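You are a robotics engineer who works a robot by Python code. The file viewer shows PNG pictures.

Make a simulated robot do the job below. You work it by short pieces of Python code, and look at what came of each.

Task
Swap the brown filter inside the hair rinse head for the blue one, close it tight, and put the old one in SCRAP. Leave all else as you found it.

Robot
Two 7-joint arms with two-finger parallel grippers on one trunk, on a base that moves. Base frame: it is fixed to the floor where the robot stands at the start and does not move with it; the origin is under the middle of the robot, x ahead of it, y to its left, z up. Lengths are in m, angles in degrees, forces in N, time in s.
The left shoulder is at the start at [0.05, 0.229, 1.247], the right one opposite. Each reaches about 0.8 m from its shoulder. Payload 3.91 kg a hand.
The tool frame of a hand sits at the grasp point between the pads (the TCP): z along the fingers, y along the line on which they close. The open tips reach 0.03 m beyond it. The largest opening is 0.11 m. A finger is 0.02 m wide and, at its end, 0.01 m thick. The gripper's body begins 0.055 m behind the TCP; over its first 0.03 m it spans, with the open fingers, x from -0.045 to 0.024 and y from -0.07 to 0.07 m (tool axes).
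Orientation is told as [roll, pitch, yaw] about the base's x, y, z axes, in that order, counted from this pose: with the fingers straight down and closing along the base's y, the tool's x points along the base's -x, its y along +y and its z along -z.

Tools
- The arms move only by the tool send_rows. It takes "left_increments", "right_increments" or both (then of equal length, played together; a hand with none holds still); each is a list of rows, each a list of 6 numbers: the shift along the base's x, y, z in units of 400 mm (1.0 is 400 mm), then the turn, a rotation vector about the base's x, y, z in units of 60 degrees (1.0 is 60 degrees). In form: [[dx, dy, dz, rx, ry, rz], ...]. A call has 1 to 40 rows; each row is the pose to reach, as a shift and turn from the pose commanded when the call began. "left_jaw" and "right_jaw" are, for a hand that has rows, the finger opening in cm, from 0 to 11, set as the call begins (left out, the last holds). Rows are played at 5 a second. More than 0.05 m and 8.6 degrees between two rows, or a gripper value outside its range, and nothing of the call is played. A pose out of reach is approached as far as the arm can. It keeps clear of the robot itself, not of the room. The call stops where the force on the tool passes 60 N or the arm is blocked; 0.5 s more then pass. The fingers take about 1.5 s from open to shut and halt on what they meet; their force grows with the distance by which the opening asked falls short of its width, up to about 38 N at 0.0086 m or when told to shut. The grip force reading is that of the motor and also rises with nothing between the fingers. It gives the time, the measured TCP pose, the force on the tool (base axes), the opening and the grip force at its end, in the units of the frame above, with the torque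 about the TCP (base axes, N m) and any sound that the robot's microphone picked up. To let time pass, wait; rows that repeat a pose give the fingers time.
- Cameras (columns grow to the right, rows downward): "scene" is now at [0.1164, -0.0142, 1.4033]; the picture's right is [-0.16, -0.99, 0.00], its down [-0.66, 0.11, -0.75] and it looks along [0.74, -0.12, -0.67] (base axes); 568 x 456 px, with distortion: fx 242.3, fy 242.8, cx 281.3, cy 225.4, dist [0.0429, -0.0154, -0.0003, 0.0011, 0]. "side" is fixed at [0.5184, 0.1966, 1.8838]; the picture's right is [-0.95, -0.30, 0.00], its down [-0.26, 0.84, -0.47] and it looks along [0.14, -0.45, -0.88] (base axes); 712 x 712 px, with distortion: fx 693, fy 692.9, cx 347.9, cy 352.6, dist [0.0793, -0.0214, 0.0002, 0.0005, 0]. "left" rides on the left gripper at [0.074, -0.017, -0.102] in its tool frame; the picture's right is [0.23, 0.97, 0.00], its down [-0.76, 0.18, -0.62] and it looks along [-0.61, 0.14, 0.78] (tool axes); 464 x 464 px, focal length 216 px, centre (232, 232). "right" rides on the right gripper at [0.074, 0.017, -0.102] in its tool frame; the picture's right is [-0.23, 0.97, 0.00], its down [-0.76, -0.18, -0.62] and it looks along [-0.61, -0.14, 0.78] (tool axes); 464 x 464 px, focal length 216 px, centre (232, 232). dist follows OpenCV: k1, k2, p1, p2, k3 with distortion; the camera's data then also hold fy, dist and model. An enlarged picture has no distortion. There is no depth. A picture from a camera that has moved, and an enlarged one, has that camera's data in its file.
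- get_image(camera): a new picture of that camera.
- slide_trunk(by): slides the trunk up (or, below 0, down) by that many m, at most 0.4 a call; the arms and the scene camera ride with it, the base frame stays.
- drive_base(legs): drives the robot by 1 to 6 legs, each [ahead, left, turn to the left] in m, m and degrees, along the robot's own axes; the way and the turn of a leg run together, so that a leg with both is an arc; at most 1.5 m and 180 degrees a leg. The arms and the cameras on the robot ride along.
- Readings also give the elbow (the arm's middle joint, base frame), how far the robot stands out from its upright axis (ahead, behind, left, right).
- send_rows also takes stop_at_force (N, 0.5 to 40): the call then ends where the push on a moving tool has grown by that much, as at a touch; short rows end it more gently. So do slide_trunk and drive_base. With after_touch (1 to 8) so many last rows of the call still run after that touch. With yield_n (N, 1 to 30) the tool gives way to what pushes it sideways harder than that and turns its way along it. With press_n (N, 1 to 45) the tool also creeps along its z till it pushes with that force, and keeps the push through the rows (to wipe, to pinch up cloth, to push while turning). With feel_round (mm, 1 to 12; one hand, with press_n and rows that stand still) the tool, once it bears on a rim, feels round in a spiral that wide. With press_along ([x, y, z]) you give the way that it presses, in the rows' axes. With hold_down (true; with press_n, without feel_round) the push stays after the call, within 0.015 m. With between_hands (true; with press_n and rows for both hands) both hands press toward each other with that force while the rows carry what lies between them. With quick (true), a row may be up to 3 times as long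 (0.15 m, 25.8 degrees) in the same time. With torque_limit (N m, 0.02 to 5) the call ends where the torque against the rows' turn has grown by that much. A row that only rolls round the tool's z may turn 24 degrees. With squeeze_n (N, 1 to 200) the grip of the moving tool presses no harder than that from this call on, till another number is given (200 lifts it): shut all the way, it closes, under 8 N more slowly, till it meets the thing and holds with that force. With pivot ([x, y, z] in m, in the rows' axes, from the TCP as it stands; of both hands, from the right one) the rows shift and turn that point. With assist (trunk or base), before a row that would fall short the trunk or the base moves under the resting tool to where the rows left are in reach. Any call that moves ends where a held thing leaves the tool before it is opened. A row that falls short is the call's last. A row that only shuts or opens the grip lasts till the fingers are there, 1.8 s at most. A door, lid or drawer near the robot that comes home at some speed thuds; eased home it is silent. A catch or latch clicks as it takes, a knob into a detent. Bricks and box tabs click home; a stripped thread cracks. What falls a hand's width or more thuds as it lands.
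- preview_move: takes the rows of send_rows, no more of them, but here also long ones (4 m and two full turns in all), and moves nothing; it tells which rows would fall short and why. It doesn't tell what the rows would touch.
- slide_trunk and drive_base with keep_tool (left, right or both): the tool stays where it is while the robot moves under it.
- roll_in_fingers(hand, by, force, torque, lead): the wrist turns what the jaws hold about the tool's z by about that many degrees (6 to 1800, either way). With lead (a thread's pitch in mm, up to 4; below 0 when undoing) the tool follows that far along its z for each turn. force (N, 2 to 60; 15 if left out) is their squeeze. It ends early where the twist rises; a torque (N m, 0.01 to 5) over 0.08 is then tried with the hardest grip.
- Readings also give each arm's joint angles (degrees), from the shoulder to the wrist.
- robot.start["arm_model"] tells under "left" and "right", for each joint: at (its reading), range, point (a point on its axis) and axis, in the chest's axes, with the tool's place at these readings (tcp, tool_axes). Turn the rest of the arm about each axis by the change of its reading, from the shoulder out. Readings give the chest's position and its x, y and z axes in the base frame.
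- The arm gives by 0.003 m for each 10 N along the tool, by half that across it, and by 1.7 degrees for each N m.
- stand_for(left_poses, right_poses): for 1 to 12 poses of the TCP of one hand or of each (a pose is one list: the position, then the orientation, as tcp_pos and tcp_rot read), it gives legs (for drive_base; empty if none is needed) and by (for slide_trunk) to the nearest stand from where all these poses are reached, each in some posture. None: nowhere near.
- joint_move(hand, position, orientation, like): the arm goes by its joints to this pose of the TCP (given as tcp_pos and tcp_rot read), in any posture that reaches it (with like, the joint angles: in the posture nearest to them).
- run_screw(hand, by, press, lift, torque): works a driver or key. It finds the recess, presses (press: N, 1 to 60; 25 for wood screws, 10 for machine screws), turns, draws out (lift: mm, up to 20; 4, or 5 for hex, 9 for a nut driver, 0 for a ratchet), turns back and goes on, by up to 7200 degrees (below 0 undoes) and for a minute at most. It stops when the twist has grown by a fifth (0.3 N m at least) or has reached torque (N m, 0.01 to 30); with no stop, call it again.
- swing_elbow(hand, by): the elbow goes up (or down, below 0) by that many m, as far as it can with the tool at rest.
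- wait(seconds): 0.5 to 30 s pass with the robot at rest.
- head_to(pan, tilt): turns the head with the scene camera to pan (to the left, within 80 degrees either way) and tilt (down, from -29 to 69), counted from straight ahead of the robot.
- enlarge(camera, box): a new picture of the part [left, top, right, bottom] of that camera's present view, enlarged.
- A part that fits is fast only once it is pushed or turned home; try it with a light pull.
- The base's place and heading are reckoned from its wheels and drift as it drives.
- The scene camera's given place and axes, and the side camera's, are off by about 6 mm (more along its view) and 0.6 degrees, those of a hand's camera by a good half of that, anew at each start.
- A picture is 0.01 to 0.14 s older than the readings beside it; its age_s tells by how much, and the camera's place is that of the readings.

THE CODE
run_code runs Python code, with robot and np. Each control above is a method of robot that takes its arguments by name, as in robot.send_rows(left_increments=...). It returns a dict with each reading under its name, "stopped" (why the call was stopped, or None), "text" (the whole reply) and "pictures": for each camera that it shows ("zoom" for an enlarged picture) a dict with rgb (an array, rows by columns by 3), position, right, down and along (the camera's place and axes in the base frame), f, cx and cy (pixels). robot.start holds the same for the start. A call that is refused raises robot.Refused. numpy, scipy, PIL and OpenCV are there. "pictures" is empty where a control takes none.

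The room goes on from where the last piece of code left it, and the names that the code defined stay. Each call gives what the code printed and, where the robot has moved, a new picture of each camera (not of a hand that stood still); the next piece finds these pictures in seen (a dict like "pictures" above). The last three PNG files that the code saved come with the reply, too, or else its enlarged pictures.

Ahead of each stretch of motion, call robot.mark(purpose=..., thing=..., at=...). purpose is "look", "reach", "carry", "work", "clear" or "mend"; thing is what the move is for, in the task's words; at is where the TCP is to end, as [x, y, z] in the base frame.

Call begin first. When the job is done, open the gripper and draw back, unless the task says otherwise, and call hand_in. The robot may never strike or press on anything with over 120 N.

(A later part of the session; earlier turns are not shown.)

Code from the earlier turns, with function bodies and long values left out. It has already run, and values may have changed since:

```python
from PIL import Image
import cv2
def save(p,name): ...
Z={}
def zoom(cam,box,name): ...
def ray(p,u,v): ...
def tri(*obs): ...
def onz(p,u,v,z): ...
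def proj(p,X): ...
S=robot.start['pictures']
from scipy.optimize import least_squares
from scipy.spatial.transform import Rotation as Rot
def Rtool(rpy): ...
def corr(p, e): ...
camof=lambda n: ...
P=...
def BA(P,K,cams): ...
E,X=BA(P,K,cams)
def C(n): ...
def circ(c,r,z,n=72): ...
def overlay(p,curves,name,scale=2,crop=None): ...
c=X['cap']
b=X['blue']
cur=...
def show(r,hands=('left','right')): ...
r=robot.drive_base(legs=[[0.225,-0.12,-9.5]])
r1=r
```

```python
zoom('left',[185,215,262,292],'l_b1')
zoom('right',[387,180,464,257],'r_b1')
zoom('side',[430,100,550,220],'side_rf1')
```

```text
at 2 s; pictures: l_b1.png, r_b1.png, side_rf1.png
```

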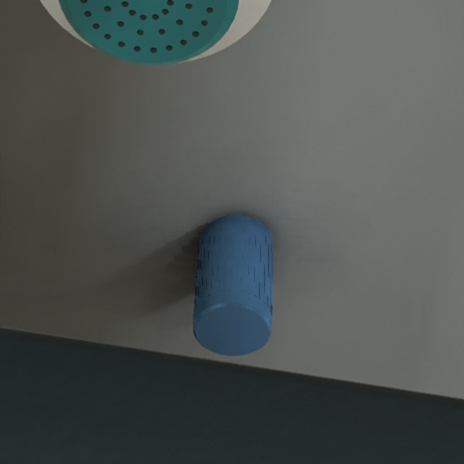

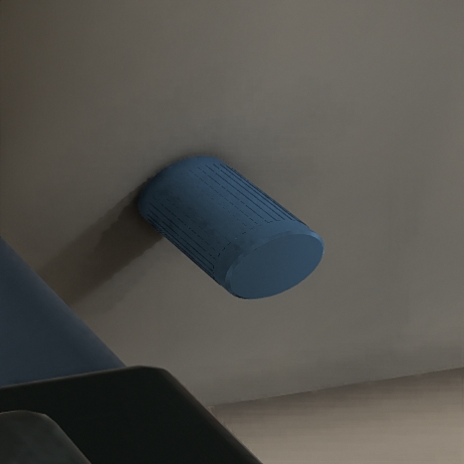

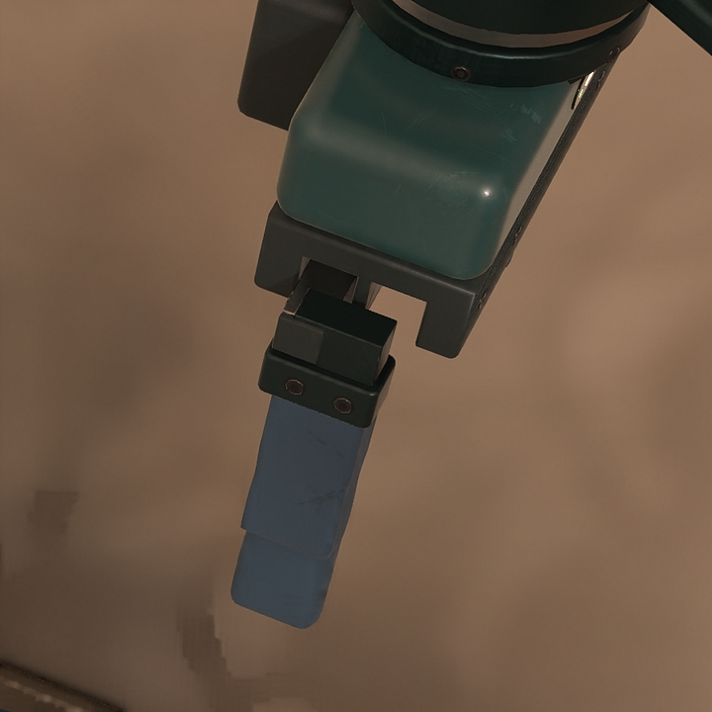

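```python
def mosaic(names,out):
    ims=[np.asarray(Z[n]['rgb']).astype(np.uint8) for n in names]
    h=max(i.shape[0] for i in ims)
    ims=[np.pad(i,((0,h-i.shape[0]),(0,0),(0,0))) for i in ims]
    Image.fromarray(np.hstack(ims)).save(out)
def zq(cam,box,name):
    Z[name]=robot.enlarge(camera=cam,box=box)['pictures']['zoom'];return Z[name]
zq('left',[95,155,175,235],'l_fa');zq('left',[290,195,370,275],'l_fb')
zq('right',[100,195,180,275],'r_fa');zq('right',[295,155,375,235],'r_fb')
mosaic(['l_fa','l_fb'],'m1.png');mosaic(['r_fa','r_fb'],'m2.png')
zq('left',[60,230,180,350],'l_sa');zq('left',[310,260,430,380],'l_sb')
zq('right',[40,255,160,375],'r_sa');zq('right',[275,220,395,340],'r_sb')
a=np.vstack([np.hstack([Z['l_sa']['rgb'],Z['l_sb']['rgb']]),np.hstack([Z['r_sa']['rgb'],Z['r_sb']['rgb']])]).astype(float)
Image.fromarray(np.clip(a*2,0,255).astype(np.uint8)).save('m3.png')
```

```text
at 2 s; pictures: m1.png, m2.png, m3.png
```

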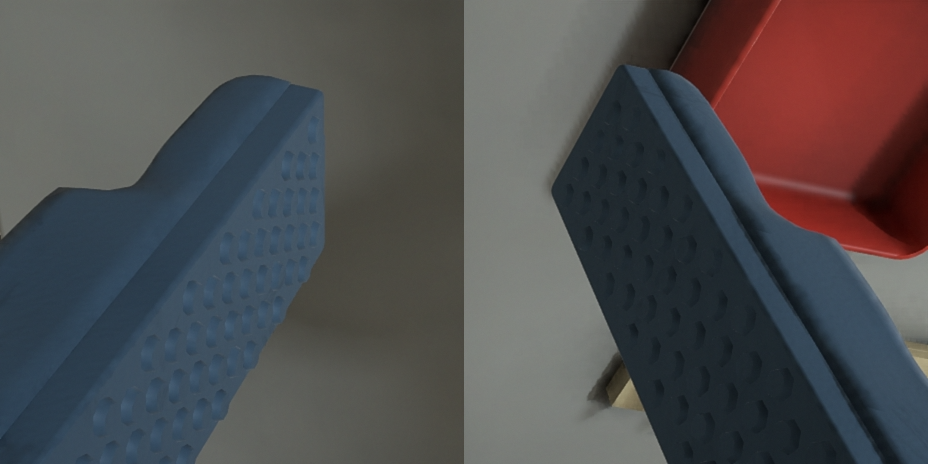

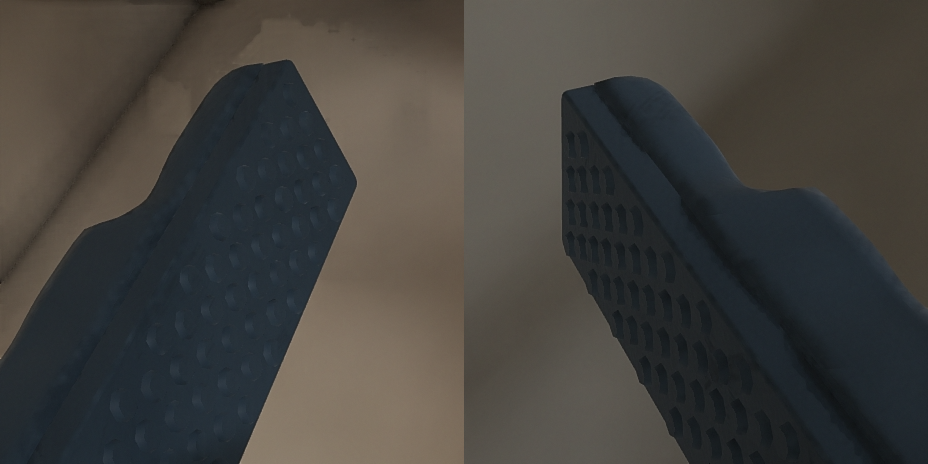

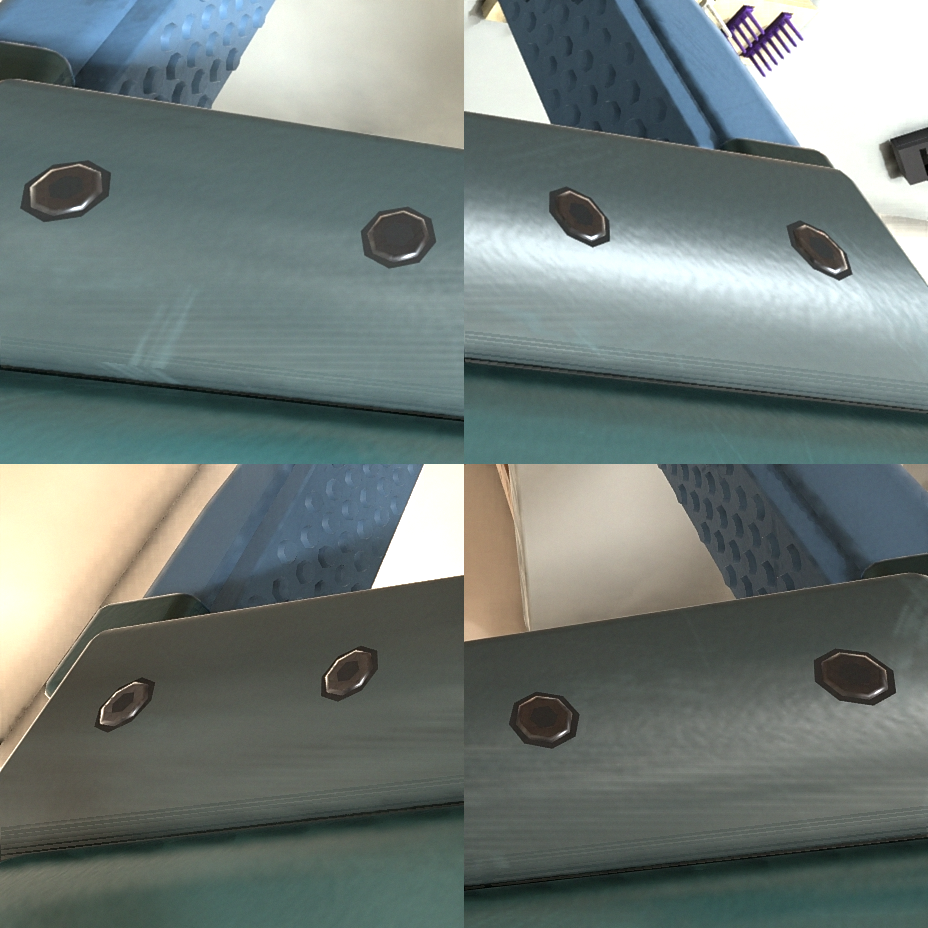

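```python
def pose(r,h): return np.array(r[h+'_tcp_pos']),Rtool(r[h+'_tcp_rot'])
for rr,n,h in [(robot.start,'l_0','left'),(r1,'l_1','left'),(r1,'l_h1','left'),(robot.start,'r_0','right'),(r1,'r_1','right')]:
    t,R=pose(rr,h);p=Z[n];print(n,(R.T@(p['position']-t)).round(4),(R.T@p['along']).round(4),(R.T@p['right']).round(4))
old=set(['scene_head2','scene_head','r_head','scene_shelf','scene_rf','scene_lf','scene_0','r_0','l_0'])
P2={k:list(v) for k,v in P.items() if k not in('fs1','fs2','kNL','kNR')}
P2['screwL']+=[('scene_h1',173.5,364),('l_h1',361.5,182)]
P2['screwR']+=[('scene_h1',363.5,335.5),('l_h1',104,126),('r_h1',81.5,266)]
P2['bNL']+=[('scene_h1',202,427),('l_h1',351,80),('r_h1',380,82)]
P2['bNR']+=[('scene_h1',347,404),('l_h1',153,36),('r_h1',141,141)]
P2['bFL']+=[('scene_h1',197,301)]
P2['bFR']=[('scene_h1',331,282),('l_h1',130,219),('r_h1',97,358)]
P2['cap']+=[('scene_h1',243,158.5),('l_h1',198.7,386)]
P2['blue']+=[('l_b1',232,331),('r_b1',275.5,267)]
P2['tc']+=[('scene_1',367,355),('l_1',65,30),('r_1',271,54)]
# tool-frame features: (hand, readings, old?, fn(g)->point, pic,u,v); g=[w,zt,xs,y1,y2,zs,xf,yf,zf]
g0=np.array([0.0097,0.03,0.024,0.026,0.046,-0.064,0.0056,0.0695,-0.048]);gs=np.array([.0005,.0015,.001,.01,.01,.01,.002,.005,.005])
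tip=lambda sx,sy:(lambda g:np.array([sx*g[0],sy*0.055,g[1]]))
scr=lambda sy,i:(lambda g:np.array([g[2],sy*g[2+i],g[5]]))
fsc=lambda sx:(lambda g:np.array([sx*g[6],g[7],g[8]]))
r0=robot.start
T=[('left',r1,tip(1,-1),'l_fa',324,90),('left',r1,tip(-1,-1),'l_fa',324,247),('left',r1,tip(1,1),'l_fb',157,64),('left',r1,tip(-1,1),'l_fb',87,190),
('right',r1,tip(1,-1),'r_fa',292,59),('right',r1,tip(-1,-1),'r_fa',358,183),('right',r1,tip(1,1),'r_fb',98,92),('right',r1,tip(-1,1),'r_fb',98,249),
('left',r1,scr(-1,2),'l_sa',66,191),('left',r1,scr(-1,1),'l_sa',398.5,237.5),('left',r1,scr(1,1),'l_sb',116,217),('left',r1,scr(1,2),'l_sb',356,250.5),
('right',r1,scr(-1,2),'r_sa',124.5,240.5),('right',r1,scr(-1,1),'r_sa',349,209),('right',r1,scr(1,1),'r_sb',80.5,256),('right',r1,scr(1,2),'r_sb',391,213),
('right',r0,scr(1,2),'scene_rf',260,175),('right',r0,scr(1,1),'scene_rf',321,169),('right',r0,scr(-1,1),'scene_rf',466,155),
('left',r0,scr(1,2),'scene_lf',103,196),('left',r0,scr(1,1),'scene_lf',180,188),('left',r0,scr(-1,2),'scene_lf',433,160),
('right',r0,tip(-1,-1),'scene_rf',333,305),('right',r0,tip(1,-1),'scene_rf',369,337),
('right',r0,fsc(-1),'scene_rf',113,174),('right',r0,fsc(1),'scene_rf',132,192),
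('right',r0,fsc(-1),'side_rf',305,360),('right',r0,fsc(1),'side_rf',365,376),
('right',r1,fsc(-1),'side_rf1',294.5,386.5),('right',r1,fsc(1),'side_rf1',343,405.5)]
cams=['side','scene','right','left']
ctr=np.array([0.6,-0.2,0])
def odo(o):
    R=Rot.from_rotvec([0,0,o[2]]).as_matrix();return R,ctr-R@ctr+np.array([o[0],o[1],0])
def xf(p,R,t):
    q=dict(p);q['position']=R@p['position']+t
    for k in('right','down','along'):q[k]=R@p[k]
    return q
def BA2(P,T,verbose=True):
    names=list(P)
    X0=np.concatenate([tri(*[(Z[n],u,v) for n,u,v in P[k]])[0] for k in names])
    alln=set([n for k in P for n,_,_ in P[k]]+[t[3] for t in T])
    key=lambda n:(camof(n),)+tuple(np.round(Z[n]['position'],4))
    keys=sorted(set(key(n) for n in alln if camof(n)!='side'))
    nk=len(keys)
    def res(x,verbose=False):
        E={c:x[6*i:6*i+6] for i,c in enumerate(cams)};o=x[24:27];g=x[27:36];N=x[36:36+6*nk].reshape(-1,6);XX=x[36+6*nk:].reshape(-1,3);r=[]
        for c in cams:
            s=1 if c in('side','scene') else .55
            r+=list(E[c]/(s*np.array([.004,.004,.006,.007,.007,.007])))
        r+=list(o/[.01,.01,.02])+list((g-g0)/gs)+list((N/[.0005,.0005,.0005,.001,.001,.001]).ravel())
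        Ro,to=odo(o);Cc={}
        for n in alln:
            q=corr(Z[n],E[camof(n)]+(N[keys.index(key(n))] if camof(n)!='side' else 0))
            Cc[n]=xf(q,Ro,to) if (n in old or camof(n)=='side') else q
        for j,k in enumerate(names):
            for n,u,v in P[k]:
                d=proj(Cc[n],XX[j])[0]-[u,v]; r+=list(d/1.2)
                if verbose and np.abs(d).max()>1.5:print(k,n,d.round(1))
        for h,rr,fn,n,u,v in T:
            t,R=pose(rr,h);Xw=t+R@fn(g)
            if rr is r0:Xw=Ro@Xw+to
            d=proj(Cc[n],Xw)[0]-[u,v]; r+=list(d/2.5)
            if verbose and np.abs(d).max()>2.5:print('T',n,d.round(1))
        return np.array(r)
    s=least_squares(res,np.r_[np.zeros(27),g0,np.zeros(6*nk),X0],loss='soft_l1',x_scale=0.003,max_nfev=40)
    res(s.x,verbose);x=s.x
    return {c:x[6*i:6*i+6] for i,c in enumerate(cams)},x[24:27],x[27:36],dict(zip(names,x[36+6*nk:].reshape(-1,3)))
E,O,G,X=BA2(P2,T)
for c in E:print(c,E[c][:3].round(4),np.degrees(E[c][3:]).round(2))
print(O.round(4),G.round(4))
for k in X:print(k,X[k].round(4))
def C(n):
    q=corr(Z[n],E[camof(n)])
    return xf(q,*odo(O)) if (n in old or camof(n)=='side') else q
```

```text
l_0 [ 0.0764 -0.0167 -0.1022] [-0.6062  0.1431  0.7824] [ 0.228   0.9736 -0.0014]
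l_1 [ 0.0757 -0.0161 -0.1019] [-0.6059  0.139   0.7832] [0.2256 0.9742 0.0016]
l_h1 [ 0.0757 -0.0161 -0.1019] [-0.6059  0.139   0.7832] [0.2256 0.9742 0.0016]
r_0 [ 0.0725  0.0163 -0.1013] [-0.6082 -0.1424  0.7809] [-0.2296  0.9733 -0.0013]
r_1 [ 0.0714  0.0167 -0.1029] [-0.6067 -0.1412  0.7824] [-2.269e-01  9.740e-01 -2.000e-04]
screwL side_head [-0.2 -1.5]
bNL side_head [0.4 3.1]
bNR side_head [-0.4 -2.8]
bNR scene_head2 [-0.5  1.6]
bFL scene_h1 [ 1.5 -0.4]
tc side_0 [1.8 0.6]
bFR scene_h1 [-1.6 -0.2]
T r_fb [-0.6 -4.6]
side [ 0.0038  0.0013 -0.0012] [-0.52  0.06 -0.11]
scene [0.0029 0.0005 0.0001] [ 0.42  0.02 -0.13]
right [ 0.0015 -0.0036 -0.0004] [-0.15 -0.06  0.03]
left [-0.0025  0.0001  0.0051] [ 0.25 -0.22 -0.03]
[-0.0018 -0.001  -0.0074] [ 0.0096  0.0288  0.023   0.0249  0.0454 -0.0639  0.0055  0.0712 -0.0485]
screwL [ 0.6498 -0.168   0.8545]
screwR [ 0.6337 -0.2614  0.8545]
bNL [ 0.6141 -0.1751  0.8527]
bNR [ 0.6022 -0.243   0.8521]
bFL [ 0.682  -0.1874  0.852 ]
cap [ 0.6413 -0.2146  1.0062]
blue [ 0.8644 -0.1947  0.899 ]
sh1 [ 0.7572 -0.4406  1.1411]
sh2 [ 0.7802 -0.309   1.1411]
shc [ 0.7499 -0.4659  1.1301]
shb [ 0.7501 -0.4665  1.1131]
tc [ 0.466  -0.4186  0.8424]
bFR [ 0.6702 -0.2545  0.8524]
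at 2 s; pictures: none, as the robot has not moved
```

```python
from scipy.spatial.transform import Slerp
from math import comb
U=np.array([np.cos(np.radians(-9.9)),np.sin(np.radians(-9.9)),0]);V=np.array([-U[1],U[0],0]);ZZ=np.array([0,0,1.])
AX=np.array([0.6415,-0.2147,0])
cmd={'left':pose(r1,'left'),'right':pose(r1,'right')}
def bez(pts,s):
    n=len(pts)-1;s=np.asarray(s)[:,None]
    return sum(comb(n,i)*(1-s)**(n-i)*s**i*np.asarray(p) for i,p in enumerate(pts))
def ease(n):
    t=np.arange(1,n+1)/n;return t*t*(3-2*t)
def path(h,pts,R1=None,n=12,rspan=(0,1),start=None):
    p0,R0=start if start is not None else cmd[h]
    R1=R0 if R1 is None else R1
    ss=np.linspace(0,1,400);Q=bez([p0]+list(pts),ss);L=np.r_[0,np.cumsum(np.linalg.norm(np.diff(Q,axis=0),axis=1))]
    e=ease(n);Pp=bez([p0]+list(pts),np.interp(e*L[-1],L,ss) if L[-1]>1e-6 else e)
    a=np.clip((e-rspan[0])/(rspan[1]-rspan[0]),0,1)
    Rs=Slerp([0,1],Rot.from_matrix([R0,R1]))(a).as_matrix()
    return list(zip(Pp,Rs))
def rows(h,tr):
    p0,R0=cmd[h]
    return [list(map(float,np.r_[(p-p0)/0.4,np.degrees(Rot.from_matrix(R@R0.T).as_rotvec())/60])) for p,R in tr]
def steps(h,tr):
    t=[cmd[h]]+tr
    return round(max(np.linalg.norm(a[0]-b[0]) for a,b in zip(t,t[1:])),4),round(max(np.degrees(Rot.from_matrix(a[1]@b[1].T).magnitude()) for a,b in zip(t,t[1:])),1)
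def prev(**trs):
    print({h:steps(h,t) for h,t in trs.items()})
    print(robot.preview_move(**{h+'_increments':rows(h,t) for h,t in trs.items()})['text'])
def go(left=None,right=None,**kw):
    global last
    trs={h:t for h,t in(('left',left),('right',right)) if t is not None}
    r=robot.send_rows(**{h+'_increments':rows(h,t) for h,t in trs.items()},**kw)
    for h,t in trs.items():
        cmd[h]=t[-1] if (r['stopped'] is None and 'press_n' not in kw and 'yield_n' not in kw) else pose(r,h)
    show(r,list(trs));last=r
    ex=[l for l in r['text'].split('\n') if not l.startswith(('left_','right_','clock','trunk','robot x','stands','chest','head pan'))]
    if ex:print(ex)
    return r
print(AX@U,AX@V)
WAIT=AX+0.22*V+1.04*ZZ
tl_=path('left',[WAIT],Rtool([0,-45,-50]),n=12);tl_+= [tl_[-1]]*3
tr_=path('right',[AX+ZZ*1.16-0.03*V,AX+ZZ*1.13,AX+ZZ*1.05],Rtool([0,0,-50]),n=15,rspan=(0,.9))
prev(left=tl_,right=tr_)
```

```text
0.6688608105582766 -0.10121045449618873
{'left': (np.float64(0.0302), np.float64(7.4)), 'right': (np.float64(0.0376), np.float64(4.4))}
right hand would fall short: row 9, 10, 11, 12, 13, 14, 15 (row 9: joint 1, 2 at its end (1 is at the shoulder); short by 0.033 m and 4.0 degrees; another posture of the arm reaches the last pose; with assist the robot looks for a place from which the rows are in reach)
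at 2 s; pictures: scene, side
```

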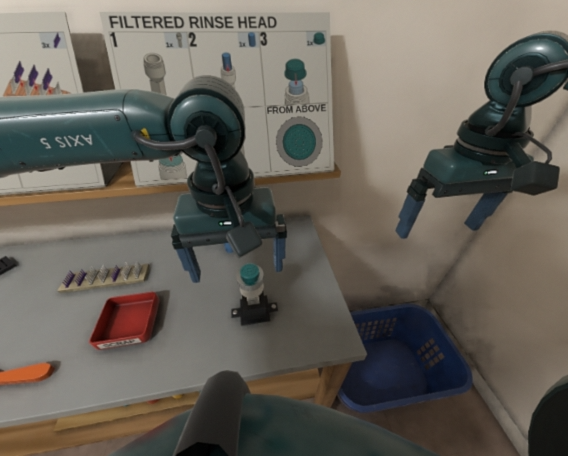

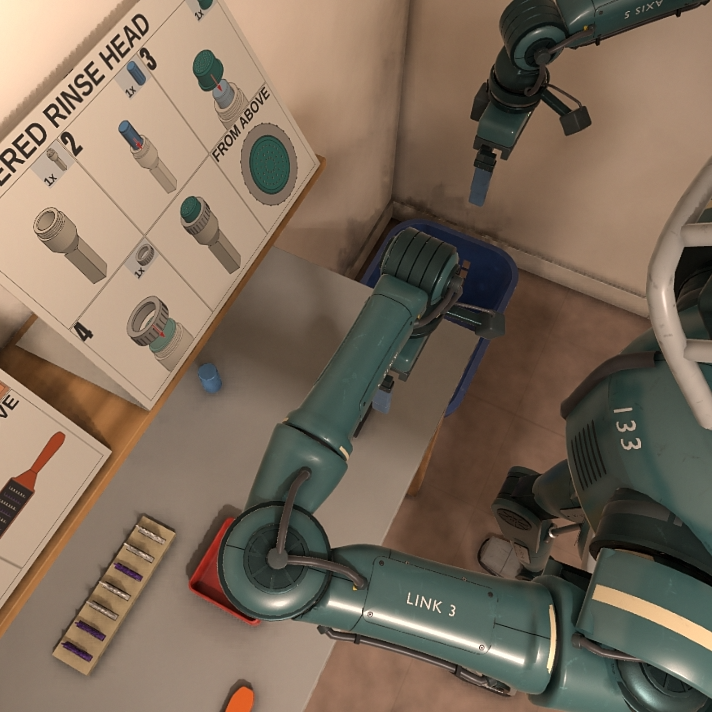

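```python
AM=robot.start['arm_model']
CH=(np.array(r1['chest position']),np.array(r1['chest axes']).T)
def fk(h,q):
    m=AM[h];R=np.eye(3);t=np.zeros(3);pts=[]
    for i in range(7):
        a=np.array(m['axis'][i]);a=a/np.linalg.norm(a);p=np.array(m['point'][i]);pts.append(R@p+t)
        Ri=Rot.from_rotvec(a*np.radians(q[i]-m['at'][i])).as_matrix()
        t=R@(p-Ri@p)+t;R=R@Ri
    pos=R@np.array(m['tcp'])+t;Rt=R@np.array(m['tool_axes']).T
    return CH[1]@pos+CH[0],CH[1]@Rt,np.array(pts)@CH[1].T+CH[0]
def ik(h,p,R,q0,ez=None):
    rg=np.array(AM[h]['range'])
    def f(q):
        pp,RR,pts=fk(h,q)
        return np.r_[(pp-p)*1000,np.degrees(Rot.from_matrix(RR@R.T).as_rotvec())*3,(q-q0)*0.003,0 if ez is None else (pts[3][2]-ez)*100]
    s=least_squares(f,np.clip(q0,rg[:,0]+.1,rg[:,1]-.1),bounds=(rg[:,0],rg[:,1]))
    return s.x,np.linalg.norm(s.fun[:6])
qr=np.array(r1['right_joint angles']);ql=np.array(r1['left_joint angles'])
print(fk('right',qr)[0],fk('left',ql)[0])
for yaw in(-50,-140):
  for ez in(1.1,1.2,1.25,1.3):
    q,e=ik('right',AX+ZZ*1.07,Rtool([0,0,yaw]),np.array([100,20,87,90,-100,92,-60.]),ez)
    q2,e2=ik('right',AX+ZZ*1.07,Rtool([0,0,yaw]),np.array([90,20,-87,90,-80,92,-60.]),ez)
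    print(yaw,ez,q.round(0),round(e,2),q2.round(0),round(e2,2))
q,e=ik('right',AX+ZZ*1.07,Rtool([0,0,-50]),np.array([90,20,-87,90,-80,92,-60.]),1.25)
for s in np.linspace(0,1,11):
    p,R,pts=fk('right',qr+(q-qr)*s);print(round(s,1),np.round([p@U,p@V,p[2]],3),R[:,2].round(2),np.round([pts[5]@U,pts[5]@V,pts[5][2]],3),np.round([pts[3]@U,pts[3]@V,pts[3][2]],3))
```

```text
[ 0.51889458 -0.5068189   1.16500534] [ 0.56074982 -0.18811069  1.13810838]
-50 1.1 [  68.    9.  -60.   94. -113.  115.  -67.] 0.69 [  68.    9.  -60.   94. -113.  115.  -67.] 0.69
-50 1.2 [ 80.  14. -76.  93. -99. 102. -63.] 0.0 [ 80.  14. -76.  93. -99. 102. -63.] 0.0
-50 1.25 [ 90.  15. -88.  93. -90.  92. -62.] 0.0 [ 90.  15. -88.  93. -90.  92. -62.] 0.0
-50 1.3 [ 101.   15. -101.   93.  -80.   82.  -63.] 0.0 [ 101.   15. -101.   93.  -80.   82.  -63.] 0.0
-140 1.1 [  68.    9.  -60.   94. -113.  115.   23.] 0.69 [  68.    9.  -60.   94. -113.  115.   23.] 0.69
-140 1.2 [ 80.  14. -76.  93. -99. 102.  27.] 0.0 [ 80.  14. -76.  93. -99. 102.  27.] 0.0
-140 1.25 [ 90.  15. -88.  93. -90.  92.  28.] 0.0 [ 90.  15. -88.  93. -90.  92.  28.] 0.0
-140 1.3 [ 101.   15. -101.   93.  -80.   82.   27.] 0.0 [ 101.   15. -101.   93.  -80.   82.   27.] 0.0
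0.0 [ 0.598 -0.41   1.165] [ 0.  0. -1.] [ 0.598 -0.41   1.355] [ 0.353 -0.569  1.429]
0.1 [ 0.598 -0.459  1.16 ] [ 0.08  0.1  -0.99] [ 0.586 -0.48   1.349] [ 0.314 -0.603  1.385]
0.2 [ 0.597 -0.484  1.137] [ 0.13  0.21 -0.97] [ 0.579 -0.529  1.321] [ 0.294 -0.626  1.329]
0.3 [ 0.603 -0.482  1.105] [ 0.16  0.34 -0.93] [ 0.584 -0.551  1.281] [ 0.296 -0.636  1.269]
0.4 [ 0.619 -0.452  1.073] [ 0.15  0.45 -0.88] [ 0.605 -0.542  1.24 ] [ 0.319 -0.633  1.213]
0.5 [ 0.639 -0.4    1.051] [ 0.11  0.54 -0.84] [ 0.637 -0.504  1.21 ] [ 0.361 -0.617  1.17 ]
0.6 [ 0.658 -0.334  1.041] [ 0.03  0.57 -0.82] [ 0.671 -0.441  1.197] [ 0.414 -0.589  1.146]
0.7 [ 0.67  -0.262  1.043] [-0.05  0.53 -0.84] [ 0.697 -0.36   1.203] [ 0.472 -0.55   1.144]
0.8 [ 0.672 -0.195  1.051] [-0.11  0.42 -0.9 ] [ 0.706 -0.271  1.222] [ 0.524 -0.503  1.163]
0.9 [ 0.67 -0.14  1.06] [-0.1   0.24 -0.97] [ 0.696 -0.182  1.244] [ 0.564 -0.449  1.201]
1.0 [ 0.669 -0.101  1.07 ] [ 0.  0. -1.] [ 0.669 -0.101  1.26 ] [ 0.586 -0.39   1.25 ]
at 2 s; pictures: none, as the robot has not moved
```

```python
robot.mark(purpose='reach',thing='hair rinse head (left hand ready beside it for the cap)',at=list(map(float,WAIT)))
go(left=path('left',[WAIT],Rtool([0,-45,-50]),n=11),left_jaw=6.0)
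p=AX+ZZ*1.09
robot.mark(purpose='reach',thing='ring of the hair rinse head',at=list(map(float,AX+ZZ*1.002)))
r=robot.joint_move(hand='right',position=list(map(float,p)),orientation=[0,0,-50],like=[92,15,-86,93,-90,94,-62])
show(r);last=r;r2=r
cmd['right']=(p,Rtool([0,0,-50]))
```

```text
t 4.7 stopped None
left [0.6792, 0.0038, 1.0402] [0.2, -45.0, -50.2] F [-0.5, -0.7, -0.6] M [-0.01, -0.02, 0.0] gap 0.0599 g 0.1 q [81.0, 77.1, -96.0, 128.5, -116.0, 36.3, -159.0] el [0.4365, 0.3576, 1.2313]
["left joints allow a turn about the tool's z of: [10.0, -330.0]"]
Traceback (most recent call last):
  File "code16", line 5, in <module>
    r=robot.joint_move(hand='right',position=list(map(float,p)),orientation=[0,0,-50],like=[92,15,-86,93,-90,94,-62])
Refused: it found no way there; nothing moved
at 5 s; pictures: scene, left, side
```

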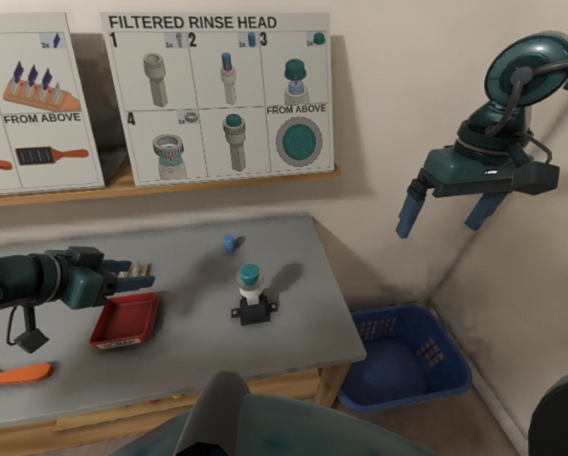

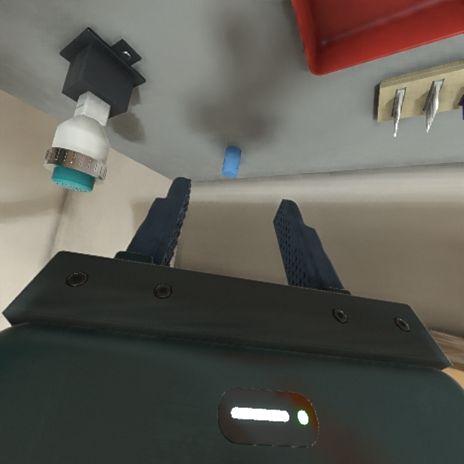

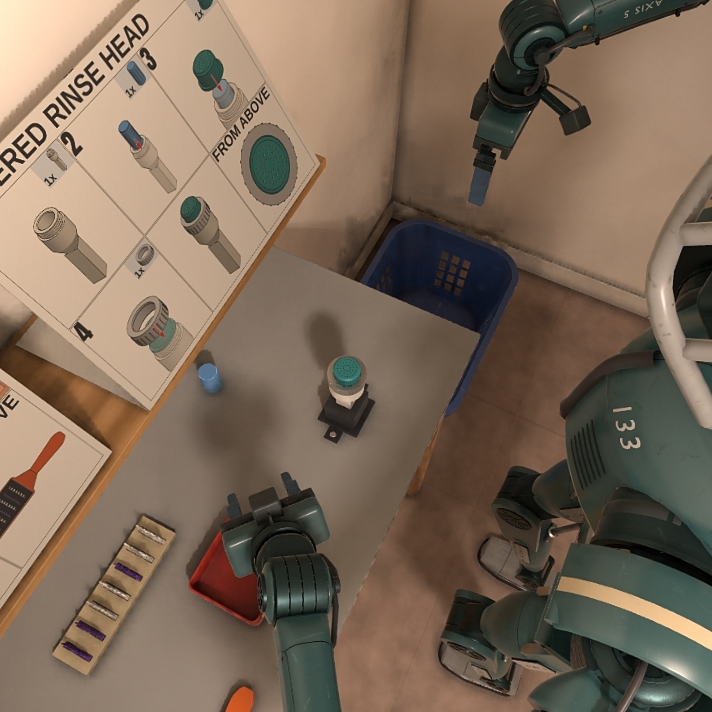

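```python
r2=last
Z['l_2']=seen['left'];Z['scene_2']=seen['scene']
zq('left',[35,105,125,195],'l_h2');zq('left',[55,20,150,115],'l_k2');zq('left',[193,122,270,199],'l_b2')
mosaic(['l_h2','l_k2','l_b2'],'m1.png')
zoom('scene',[195,225,290,301],'scene_b2')
for z in(1.09,1.12,1.15):
 for yaw in(-10,-50,-100):
  for ez in(1.2,1.27,1.34):
    pe=AX+ZZ*z
    q,e=ik('right',pe,Rtool([0,0,yaw]),np.array([90,20,-87,90,-80,92,-60.]),ez)
    F=[fk('right',qr+(q-qr)*s) for s in np.linspace(0,1,21)]
    ps=np.array([f[0] for f in F]);d=(pe-ps[0]);d/=np.linalg.norm(d)
    print(z,yaw,ez,q.round(0),round(e,1),'sink',round(min(z,1.164)-ps[:,2].min(),3),'dev',np.linalg.norm(np.cross(ps-ps[0],d),axis=1).max().round(3),'tilt',round(max(np.degrees(np.arccos(min(1,-f[1][2,2]))) for f in F)),'umax',round(max(f[2][5]@U for f in F),3))
```

```text
1.09 -10 1.2 [  80.   13.  -72.   93.  -99.  106. -103.] 0.0 sink 0.053 dev 0.121 tilt 30 umax 0.709
1.09 -10 1.27 [  94.   15.  -89.   93.  -86.   92. -102.] 0.0 sink 0.034 dev 0.102 tilt 36 umax 0.708
1.09 -10 1.34 [ 109.   13. -107.   93.  -72.   77. -105.] 0.0 sink 0.015 dev 0.085 tilt 44 umax 0.705
1.09 -50 1.2 [ 80.  13. -72.  93. -99. 106. -63.] 0.0 sink 0.053 dev 0.121 tilt 30 umax 0.709
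1.09 -50 1.27 [ 94.  15. -89.  93. -86.  92. -62.] 0.0 sink 0.034 dev 0.102 tilt 36 umax 0.708
1.09 -50 1.34 [ 109.   13. -107.   93.  -72.   77.  -65.] 0.0 sink 0.015 dev 0.085 tilt 44 umax 0.705
1.09 -100 1.2 [ 80.  13. -72.  93. -99. 106. -13.] 0.0 sink 0.053 dev 0.121 tilt 30 umax 0.709
1.09 -100 1.27 [ 94.  15. -89.  93. -86.  92. -12.] 0.0 sink 0.034 dev 0.102 tilt 36 umax 0.708
1.09 -100 1.34 [ 109.   13. -107.   93.  -72.   77.  -15.] 0.0 sink 0.015 dev 0.085 tilt 44 umax 0.705
1.12 -10 1.2 [  80.   11.  -66.   92. -100.  112. -103.] 0.0 sink 0.069 dev 0.115 tilt 30 umax 0.713
1.12 -10 1.27 [  94.   15.  -83.   92.  -86.   97. -102.] 0.0 sink 0.049 dev 0.097 tilt 36 umax 0.711
1.12 -10 1.34 [ 108.   14. -101.   92.  -72.   83. -105.] 0.0 sink 0.032 dev 0.081 tilt 43 umax 0.708
1.12 -50 1.2 [  80.   11.  -66.   92. -100.  112.  -63.] 0.0 sink 0.069 dev 0.115 tilt 30 umax 0.713
1.12 -50 1.27 [ 94.  15. -83.  92. -86.  97. -62.] 0.0 sink 0.049 dev 0.097 tilt 36 umax 0.711
1.12 -50 1.34 [ 108.   14. -101.   92.  -72.   83.  -65.] 0.0 sink 0.032 dev 0.081 tilt 43 umax 0.708
1.12 -100 1.2 [  80.   11.  -66.   92. -100.  112.  -13.] 0.0 sink 0.069 dev 0.115 tilt 30 umax 0.713
1.12 -100 1.27 [ 94.  15. -83.  92. -86.  97. -12.] 0.0 sink 0.049 dev 0.097 tilt 36 umax 0.711
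1.12 -100 1.34 [ 108.   14. -101.   92.  -72.   83.  -15.] 0.0 sink 0.032 dev 0.081 tilt 43 umax 0.708
1.15 -10 1.2 [  82.   10.  -63.   91.  -98.  115. -103.] 0.3 sink 0.082 dev 0.107 tilt 31 umax 0.717
1.15 -10 1.27 [  93.   14.  -78.   91.  -86.  103. -102.] 0.0 sink 0.067 dev 0.093 tilt 35 umax 0.715
1.15 -10 1.34 [ 108.   15.  -96.   91.  -73.   89. -105.] 0.0 sink 0.05 dev 0.078 tilt 42 umax 0.712
1.15 -50 1.2 [ 82.  10. -63.  91. -98. 115. -63.] 0.3 sink 0.082 dev 0.107 tilt 31 umax 0.717
1.15 -50 1.27 [ 93.  14. -78.  91. -86. 103. -62.] 0.0 sink 0.067 dev 0.093 tilt 35 umax 0.715
1.15 -50 1.34 [108.  15. -96.  91. -73.  89. -65.] 0.0 sink 0.05 dev 0.078 tilt 42 umax 0.712
1.15 -100 1.2 [ 82.  10. -63.  91. -98. 115. -13.] 0.3 sink 0.082 dev 0.107 tilt 31 umax 0.717
1.15 -100 1.27 [ 93.  14. -78.  91. -86. 103. -12.] 0.0 sink 0.067 dev 0.093 tilt 35 umax 0.715
1.15 -100 1.34 [108.  15. -96.  91. -73.  89. -15.] 0.0 sink 0.05 dev 0.078 tilt 42 umax 0.712
at 5 s; pictures: m1.png, scene_b2.png
```

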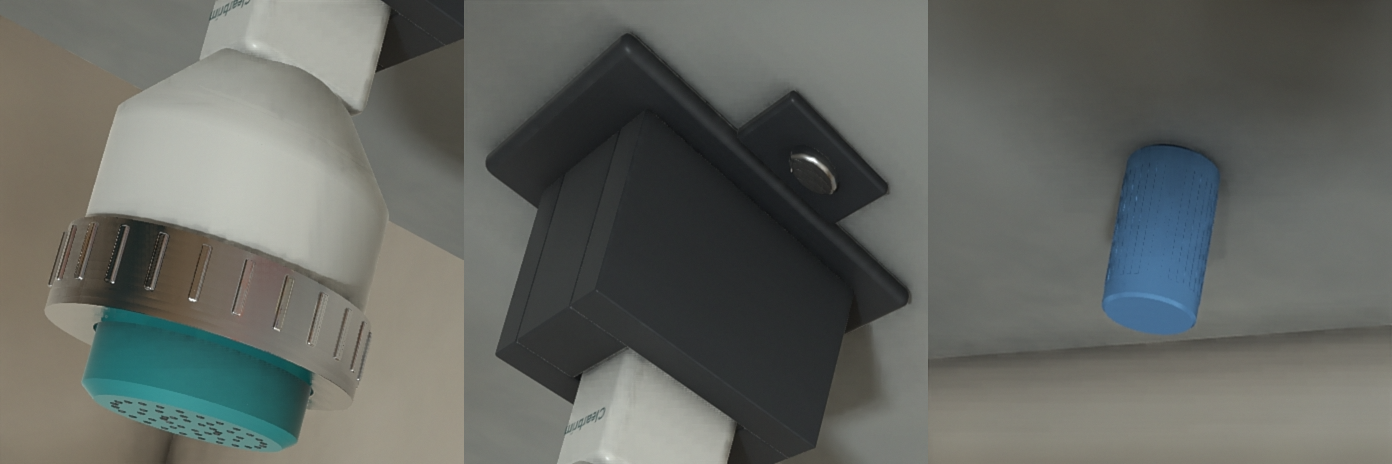

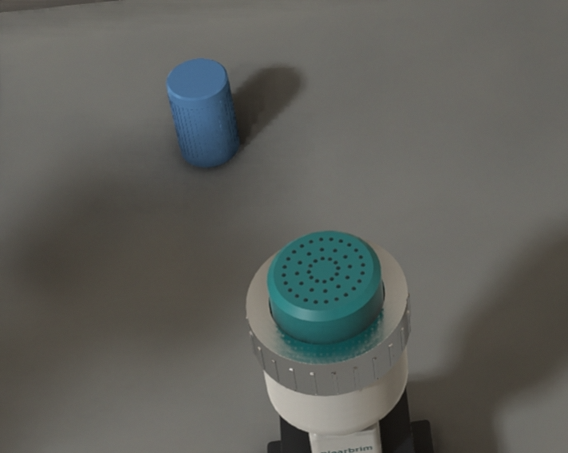

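```python
robot.mark(purpose='reach',thing='ring of the hair rinse head',at=list(map(float,AX+ZZ*1.002)))
done=False
for off,z,yaw,ez in [(0*V,1.10,-50,1.31),(0*V,1.12,-50,1.31),(-0.05*V-0.01*U,1.12,-40,1.31),(-0.10*V-0.03*U,1.12,-30,1.31),(-0.10*V-0.03*U,1.10,-30,1.24),(-0.18*V-0.05*U,1.12,-20,1.31)]:
    p=AX+off+ZZ*z
    q,e=ik('right',p,Rtool([0,0,yaw]),np.array([90,20,-87,90,-80,92,-60.]),ez)
    try:
        r=robot.joint_move(hand='right',position=list(map(float,p)),orientation=[0,0,yaw],like=list(map(float,q)))
        print('moved',p,yaw,q.round(0));done=True;break
    except robot.Refused as ex: print(p,yaw,q.round(0),ex)
if done:
    show(r);last=r;cmd['right']=(p,Rtool([0,0,yaw]));print(r['text'][-400:])
```

```text
[ 0.6415 -0.2147  1.1   ] -50 [102.  15. -97.  93. -78.  85. -63.] it found no way there; nothing moved
[ 0.6415 -0.2147  1.12  ] -50 [102.  15. -94.  92. -78.  89. -63.] it found no way there; nothing moved
[ 0.62305245 -0.26223618  1.12      ] -40 [103.  24. -94. 101. -78.  89. -74.] it found no way there; nothing moved
moved [ 0.59475381 -0.30805306  1.12      ] -30 [104.  34. -95. 110. -78.  89. -85.]
t 9.2 stopped None
left [0.6794, 0.0034, 1.0402] [0.2, -45.1, -50.0] F [-0.1, -0.7, 0.3] M [0.0, -0.02, 0.01] gap 0.0599 g 0.0 q [81.1, 77.0, -96.1, 128.4, -116.1, 36.4, -158.8] el [0.4397, 0.3596, 1.2296]
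right [0.5958, -0.3085, 1.1206] [-0.1, 0.1, -30.1] F [0.9, 0.1, -0.3] M [0.0, -0.01, -0.03] gap 0.1101 g 0.3 q [103.2, 34.4, -93.7, 109.7, -78.4, 90.0, -85.0] el [0.4529, -0.5668, 1.3071]
ce: 0.3
right_joint angles: [103.2, 34.4, -93.7, 109.7, -78.4, 90.0, -85.0]
right_elbow: [0.4529, -0.5668, 1.3071]
trunk travel left (down, up): [-0.467, 0.036]
robot x, y, heading: [0.2129, -0.138, -10.2]
stands out: [0.483, 0.295, 0.59, 0.446]
chest position: [0.2127, -0.1362, 1.2475]
chest axes: [[0.9846, -0.1746, 0.0], [0.1746, 0.9846, 0.0002], [0.0, -0.0002, 1.0]]
head pan, tilt: [-9.3, 41.7]
at 9 s; pictures: scene, right, side
```

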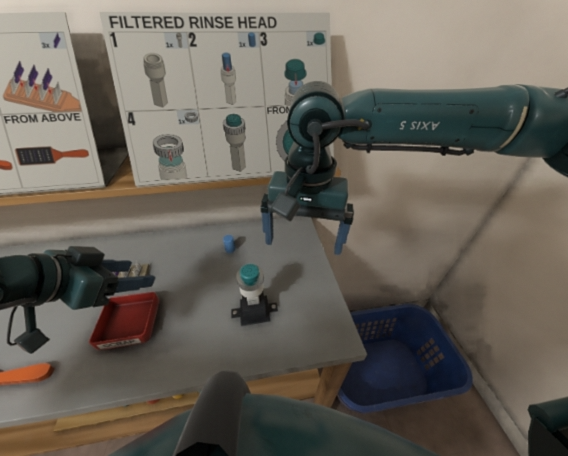

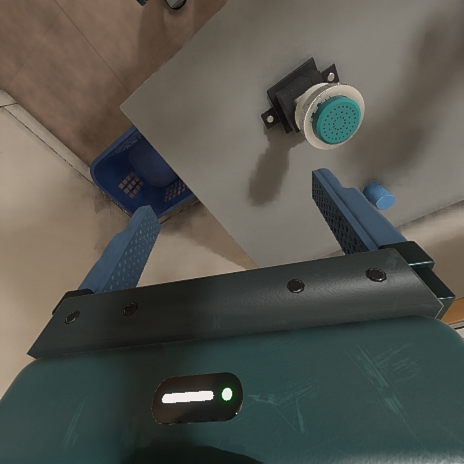

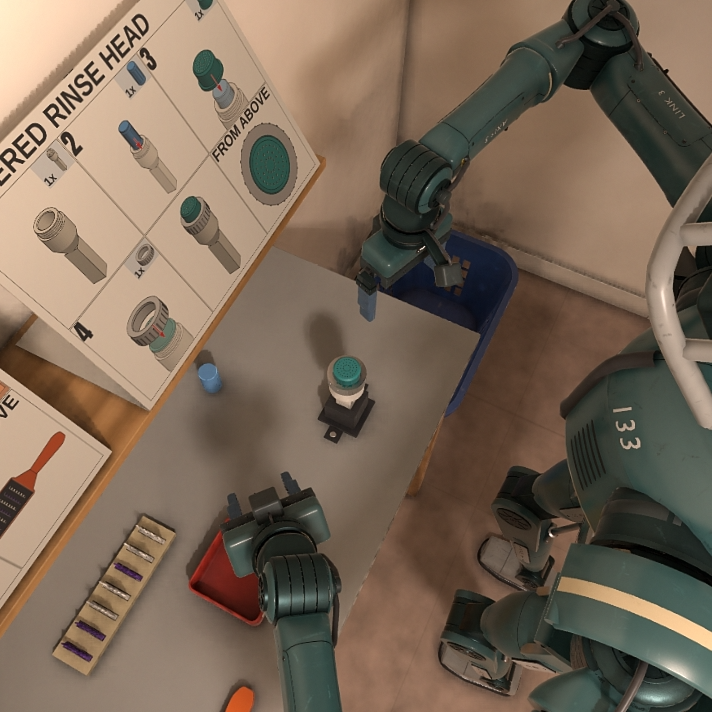

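```python
r3=last;Z['r_3']=seen['right']
zq('right',[255,45,375,165],'r_h3');zq('right',[340,157,417,234],'r_b3')
mosaic(['r_h3','r_b3'],'m1.png')
def headcur(c=None,dz=0):
    c=X['cap'] if c is None else c
    return [circ(c,0.0175,c[2]),circ(c,0.0195,c[2]-0.002),circ(c,0.028,c[2]-0.015+dz),circ(c,0.028,c[2]-0.033+dz),np.array([c,X['screwL'],X['screwR'],X['bNL'],X['bNR']])]
overlay(C('r_h3'),headcur(),'o1.png');overlay(C('l_h2'),headcur(),'o2.png')
```

```text
at 9 s; pictures: m1.png, o1.png, o2.png
```

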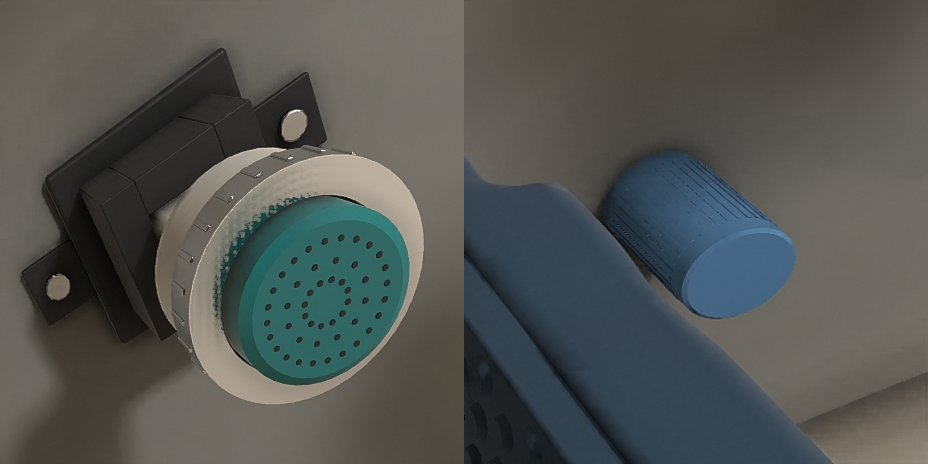

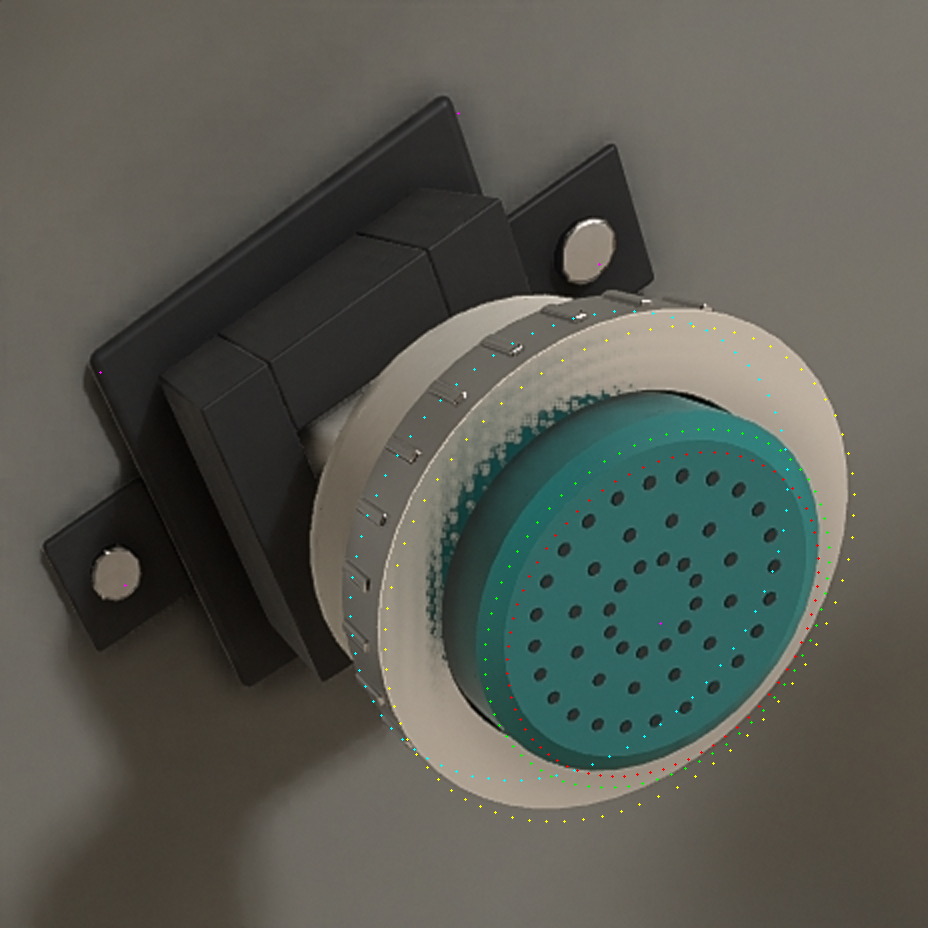

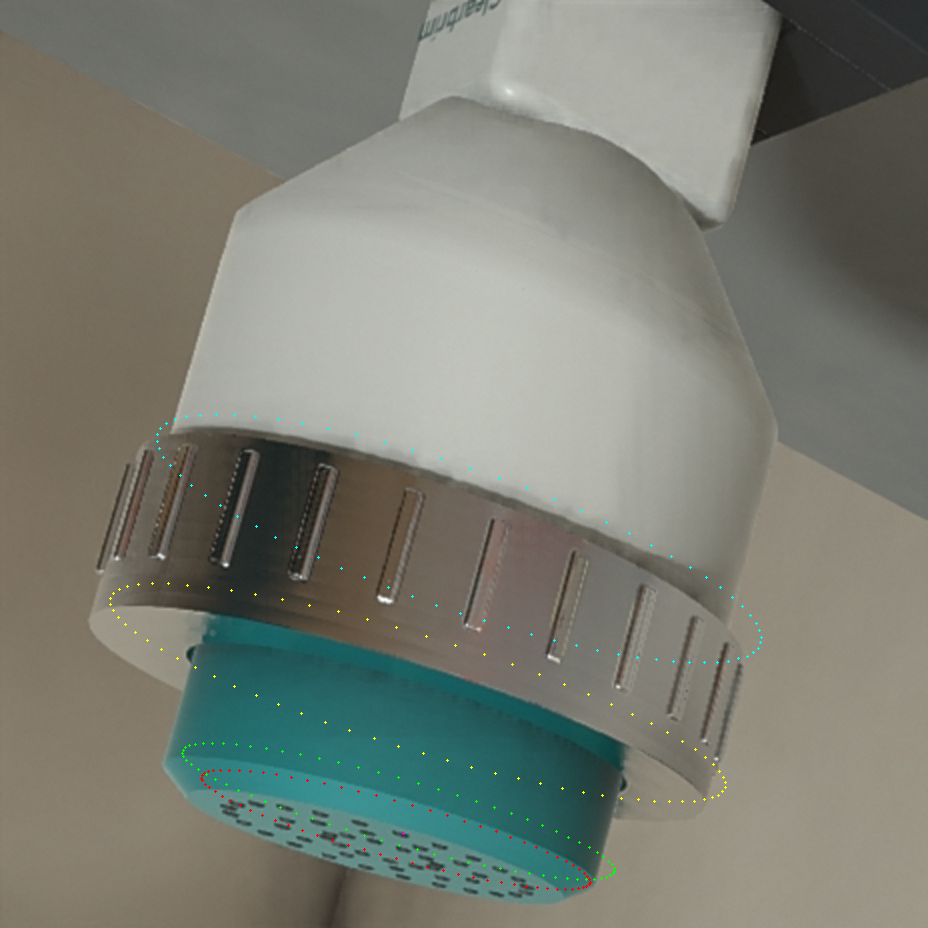

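```python
P2['cap']+=[('r_h3',326.5,302.7),('l_h2',191,425),('scene_b2',324,270.5)]
P2['screwL']+=[('r_h3',294,125),('l_k2',347,177)]
P2['screwR']+=[('r_h3',58,286.5)]
P2['bNL']+=[('r_h3',223,49),('l_k2',163,42)]
P2['bNR']+=[('r_h3',47,180),('l_k2',22,165)]
P2['bFL']+=[('l_k2',446,299)]
P2['blue']+=[('r_b3',275,273),('l_b2',220,316),('scene_b2',198,78.5)]
E,O,G,X=BA2(P2,T)
for c in E:print(c,E[c][:3].round(4),np.degrees(E[c][3:]).round(2))
print(O.round(4),G.round(4))
for k in X:print(k,X[k].round(4))
AX=np.array([X['cap'][0],X['cap'][1],0])
tr_=path('right',[AX+ZZ*1.10,AX+ZZ*1.08,AX+ZZ*1.003],Rtool([0,0,-50]),n=10,rspan=(0,.8))
prev(right=tr_)
```

```text
screwL side_head [ 0.9 -3.1]
bNL side_head [0.4 3.6]
bNR side_head [-0.8 -2.6]
bFL scene_h1 [1.9 0.1]
blue r_b3 [-0.2  3.2]
blue l_b2 [-0.1 -1.5]
tc side_0 [1.6 0.8]
bFR scene_h1 [-1.6 -0.1]
T r_fa [-2.6 -0.7]
T r_fb [-2.5 -0.3]
T r_fb [-1.9 -4. ]
T scene_lf [-3.2  1. ]
side [ 0.0026  0.0009 -0.0003] [-0.56  0.18 -0.19]
scene [ 0.0033 -0.0004 -0.0004] [ 0.37 -0.03 -0.17]
right [ 0.0014 -0.0021 -0.0011] [-0.03  0.05  0.06]
left [-0.0022  0.0005  0.0048] [ 0.46 -0.16 -0.08]
[-0.0018 -0.0016 -0.0063] [ 0.0096  0.0283  0.023   0.0248  0.0453 -0.0648  0.0055  0.0713 -0.0493]
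screwL [ 0.6479 -0.1682  0.8576]
screwR [ 0.6322 -0.261   0.8567]
bNL [ 0.6125 -0.175   0.8548]
bNR [ 0.6009 -0.2427  0.8545]
bFL [ 0.6805 -0.1874  0.8534]
cap [ 0.6402 -0.2145  1.0076]
blue [ 0.862  -0.1943  0.9007]
sh1 [ 0.7564 -0.4398  1.142 ]
sh2 [ 0.7791 -0.3085  1.142 ]
shc [ 0.749  -0.4651  1.1311]
shb [ 0.7493 -0.4656  1.1141]
tc [ 0.4653 -0.4181  0.8446]
bFR [ 0.6686 -0.2542  0.8544]
{'right': (np.float64(0.0269), np.float64(3.7))}
every row is in reach
at 9 s; pictures: scene, side
```

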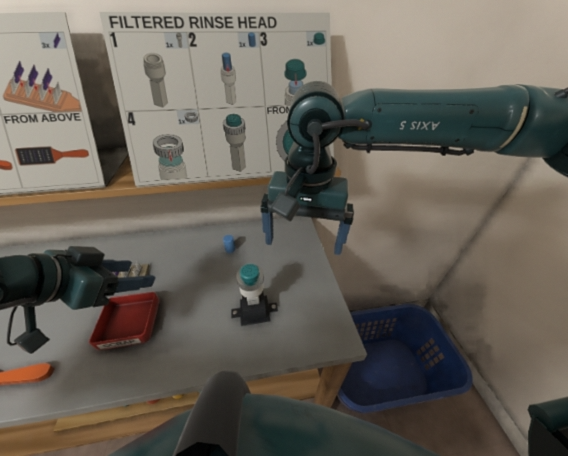

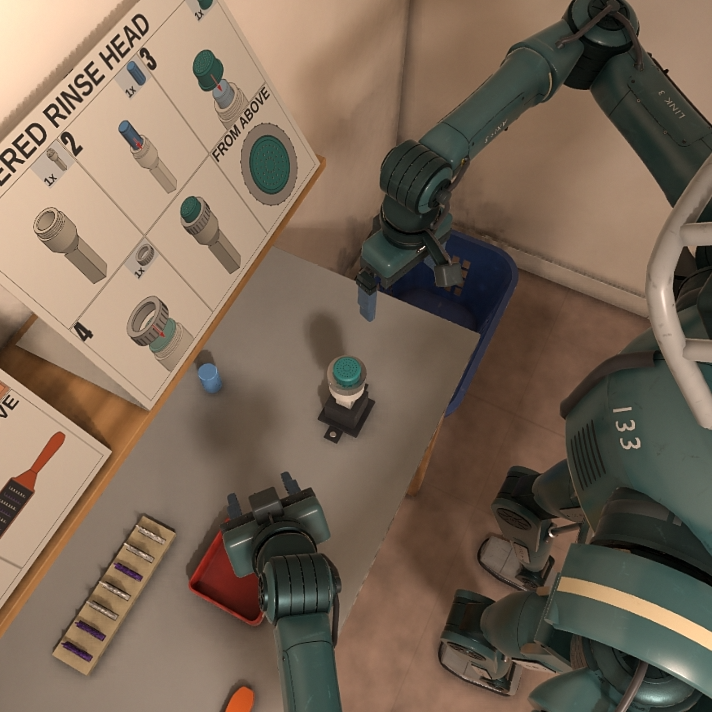

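```python
robot.mark(purpose='reach',thing='ring of the hair rinse head',at=list(map(float,AX+ZZ*1.003)))
r4=go(right=tr_,right_jaw=7.2)
zq('right',[165,105,305,245],'r_h4');zq('left',[20,105,140,225],'l_h4')
zq('scene',[210,240,300,312],'scene_h4')
overlay(C('r_h4'),headcur(),'o1.png');mosaic(['l_h4','scene_h4'],'m1.png')
```

```text
t 11.6 stopped None
right [0.6413, -0.2151, 1.0026] [-0.1, 0.1, -49.8] F [0.5, 0.5, -0.6] M [0.01, 0.01, 0.01] gap 0.0723 g 0.1 q [92.4, 14.2, -102.6, 92.7, -87.9, 77.8, -62.3] el [0.5107, -0.4824, 1.2537]
["right joints allow a turn about the tool's z of: [230.0, -110.0]"]
at 12 s; pictures: scene, right, side, o1.png, m1.png
```

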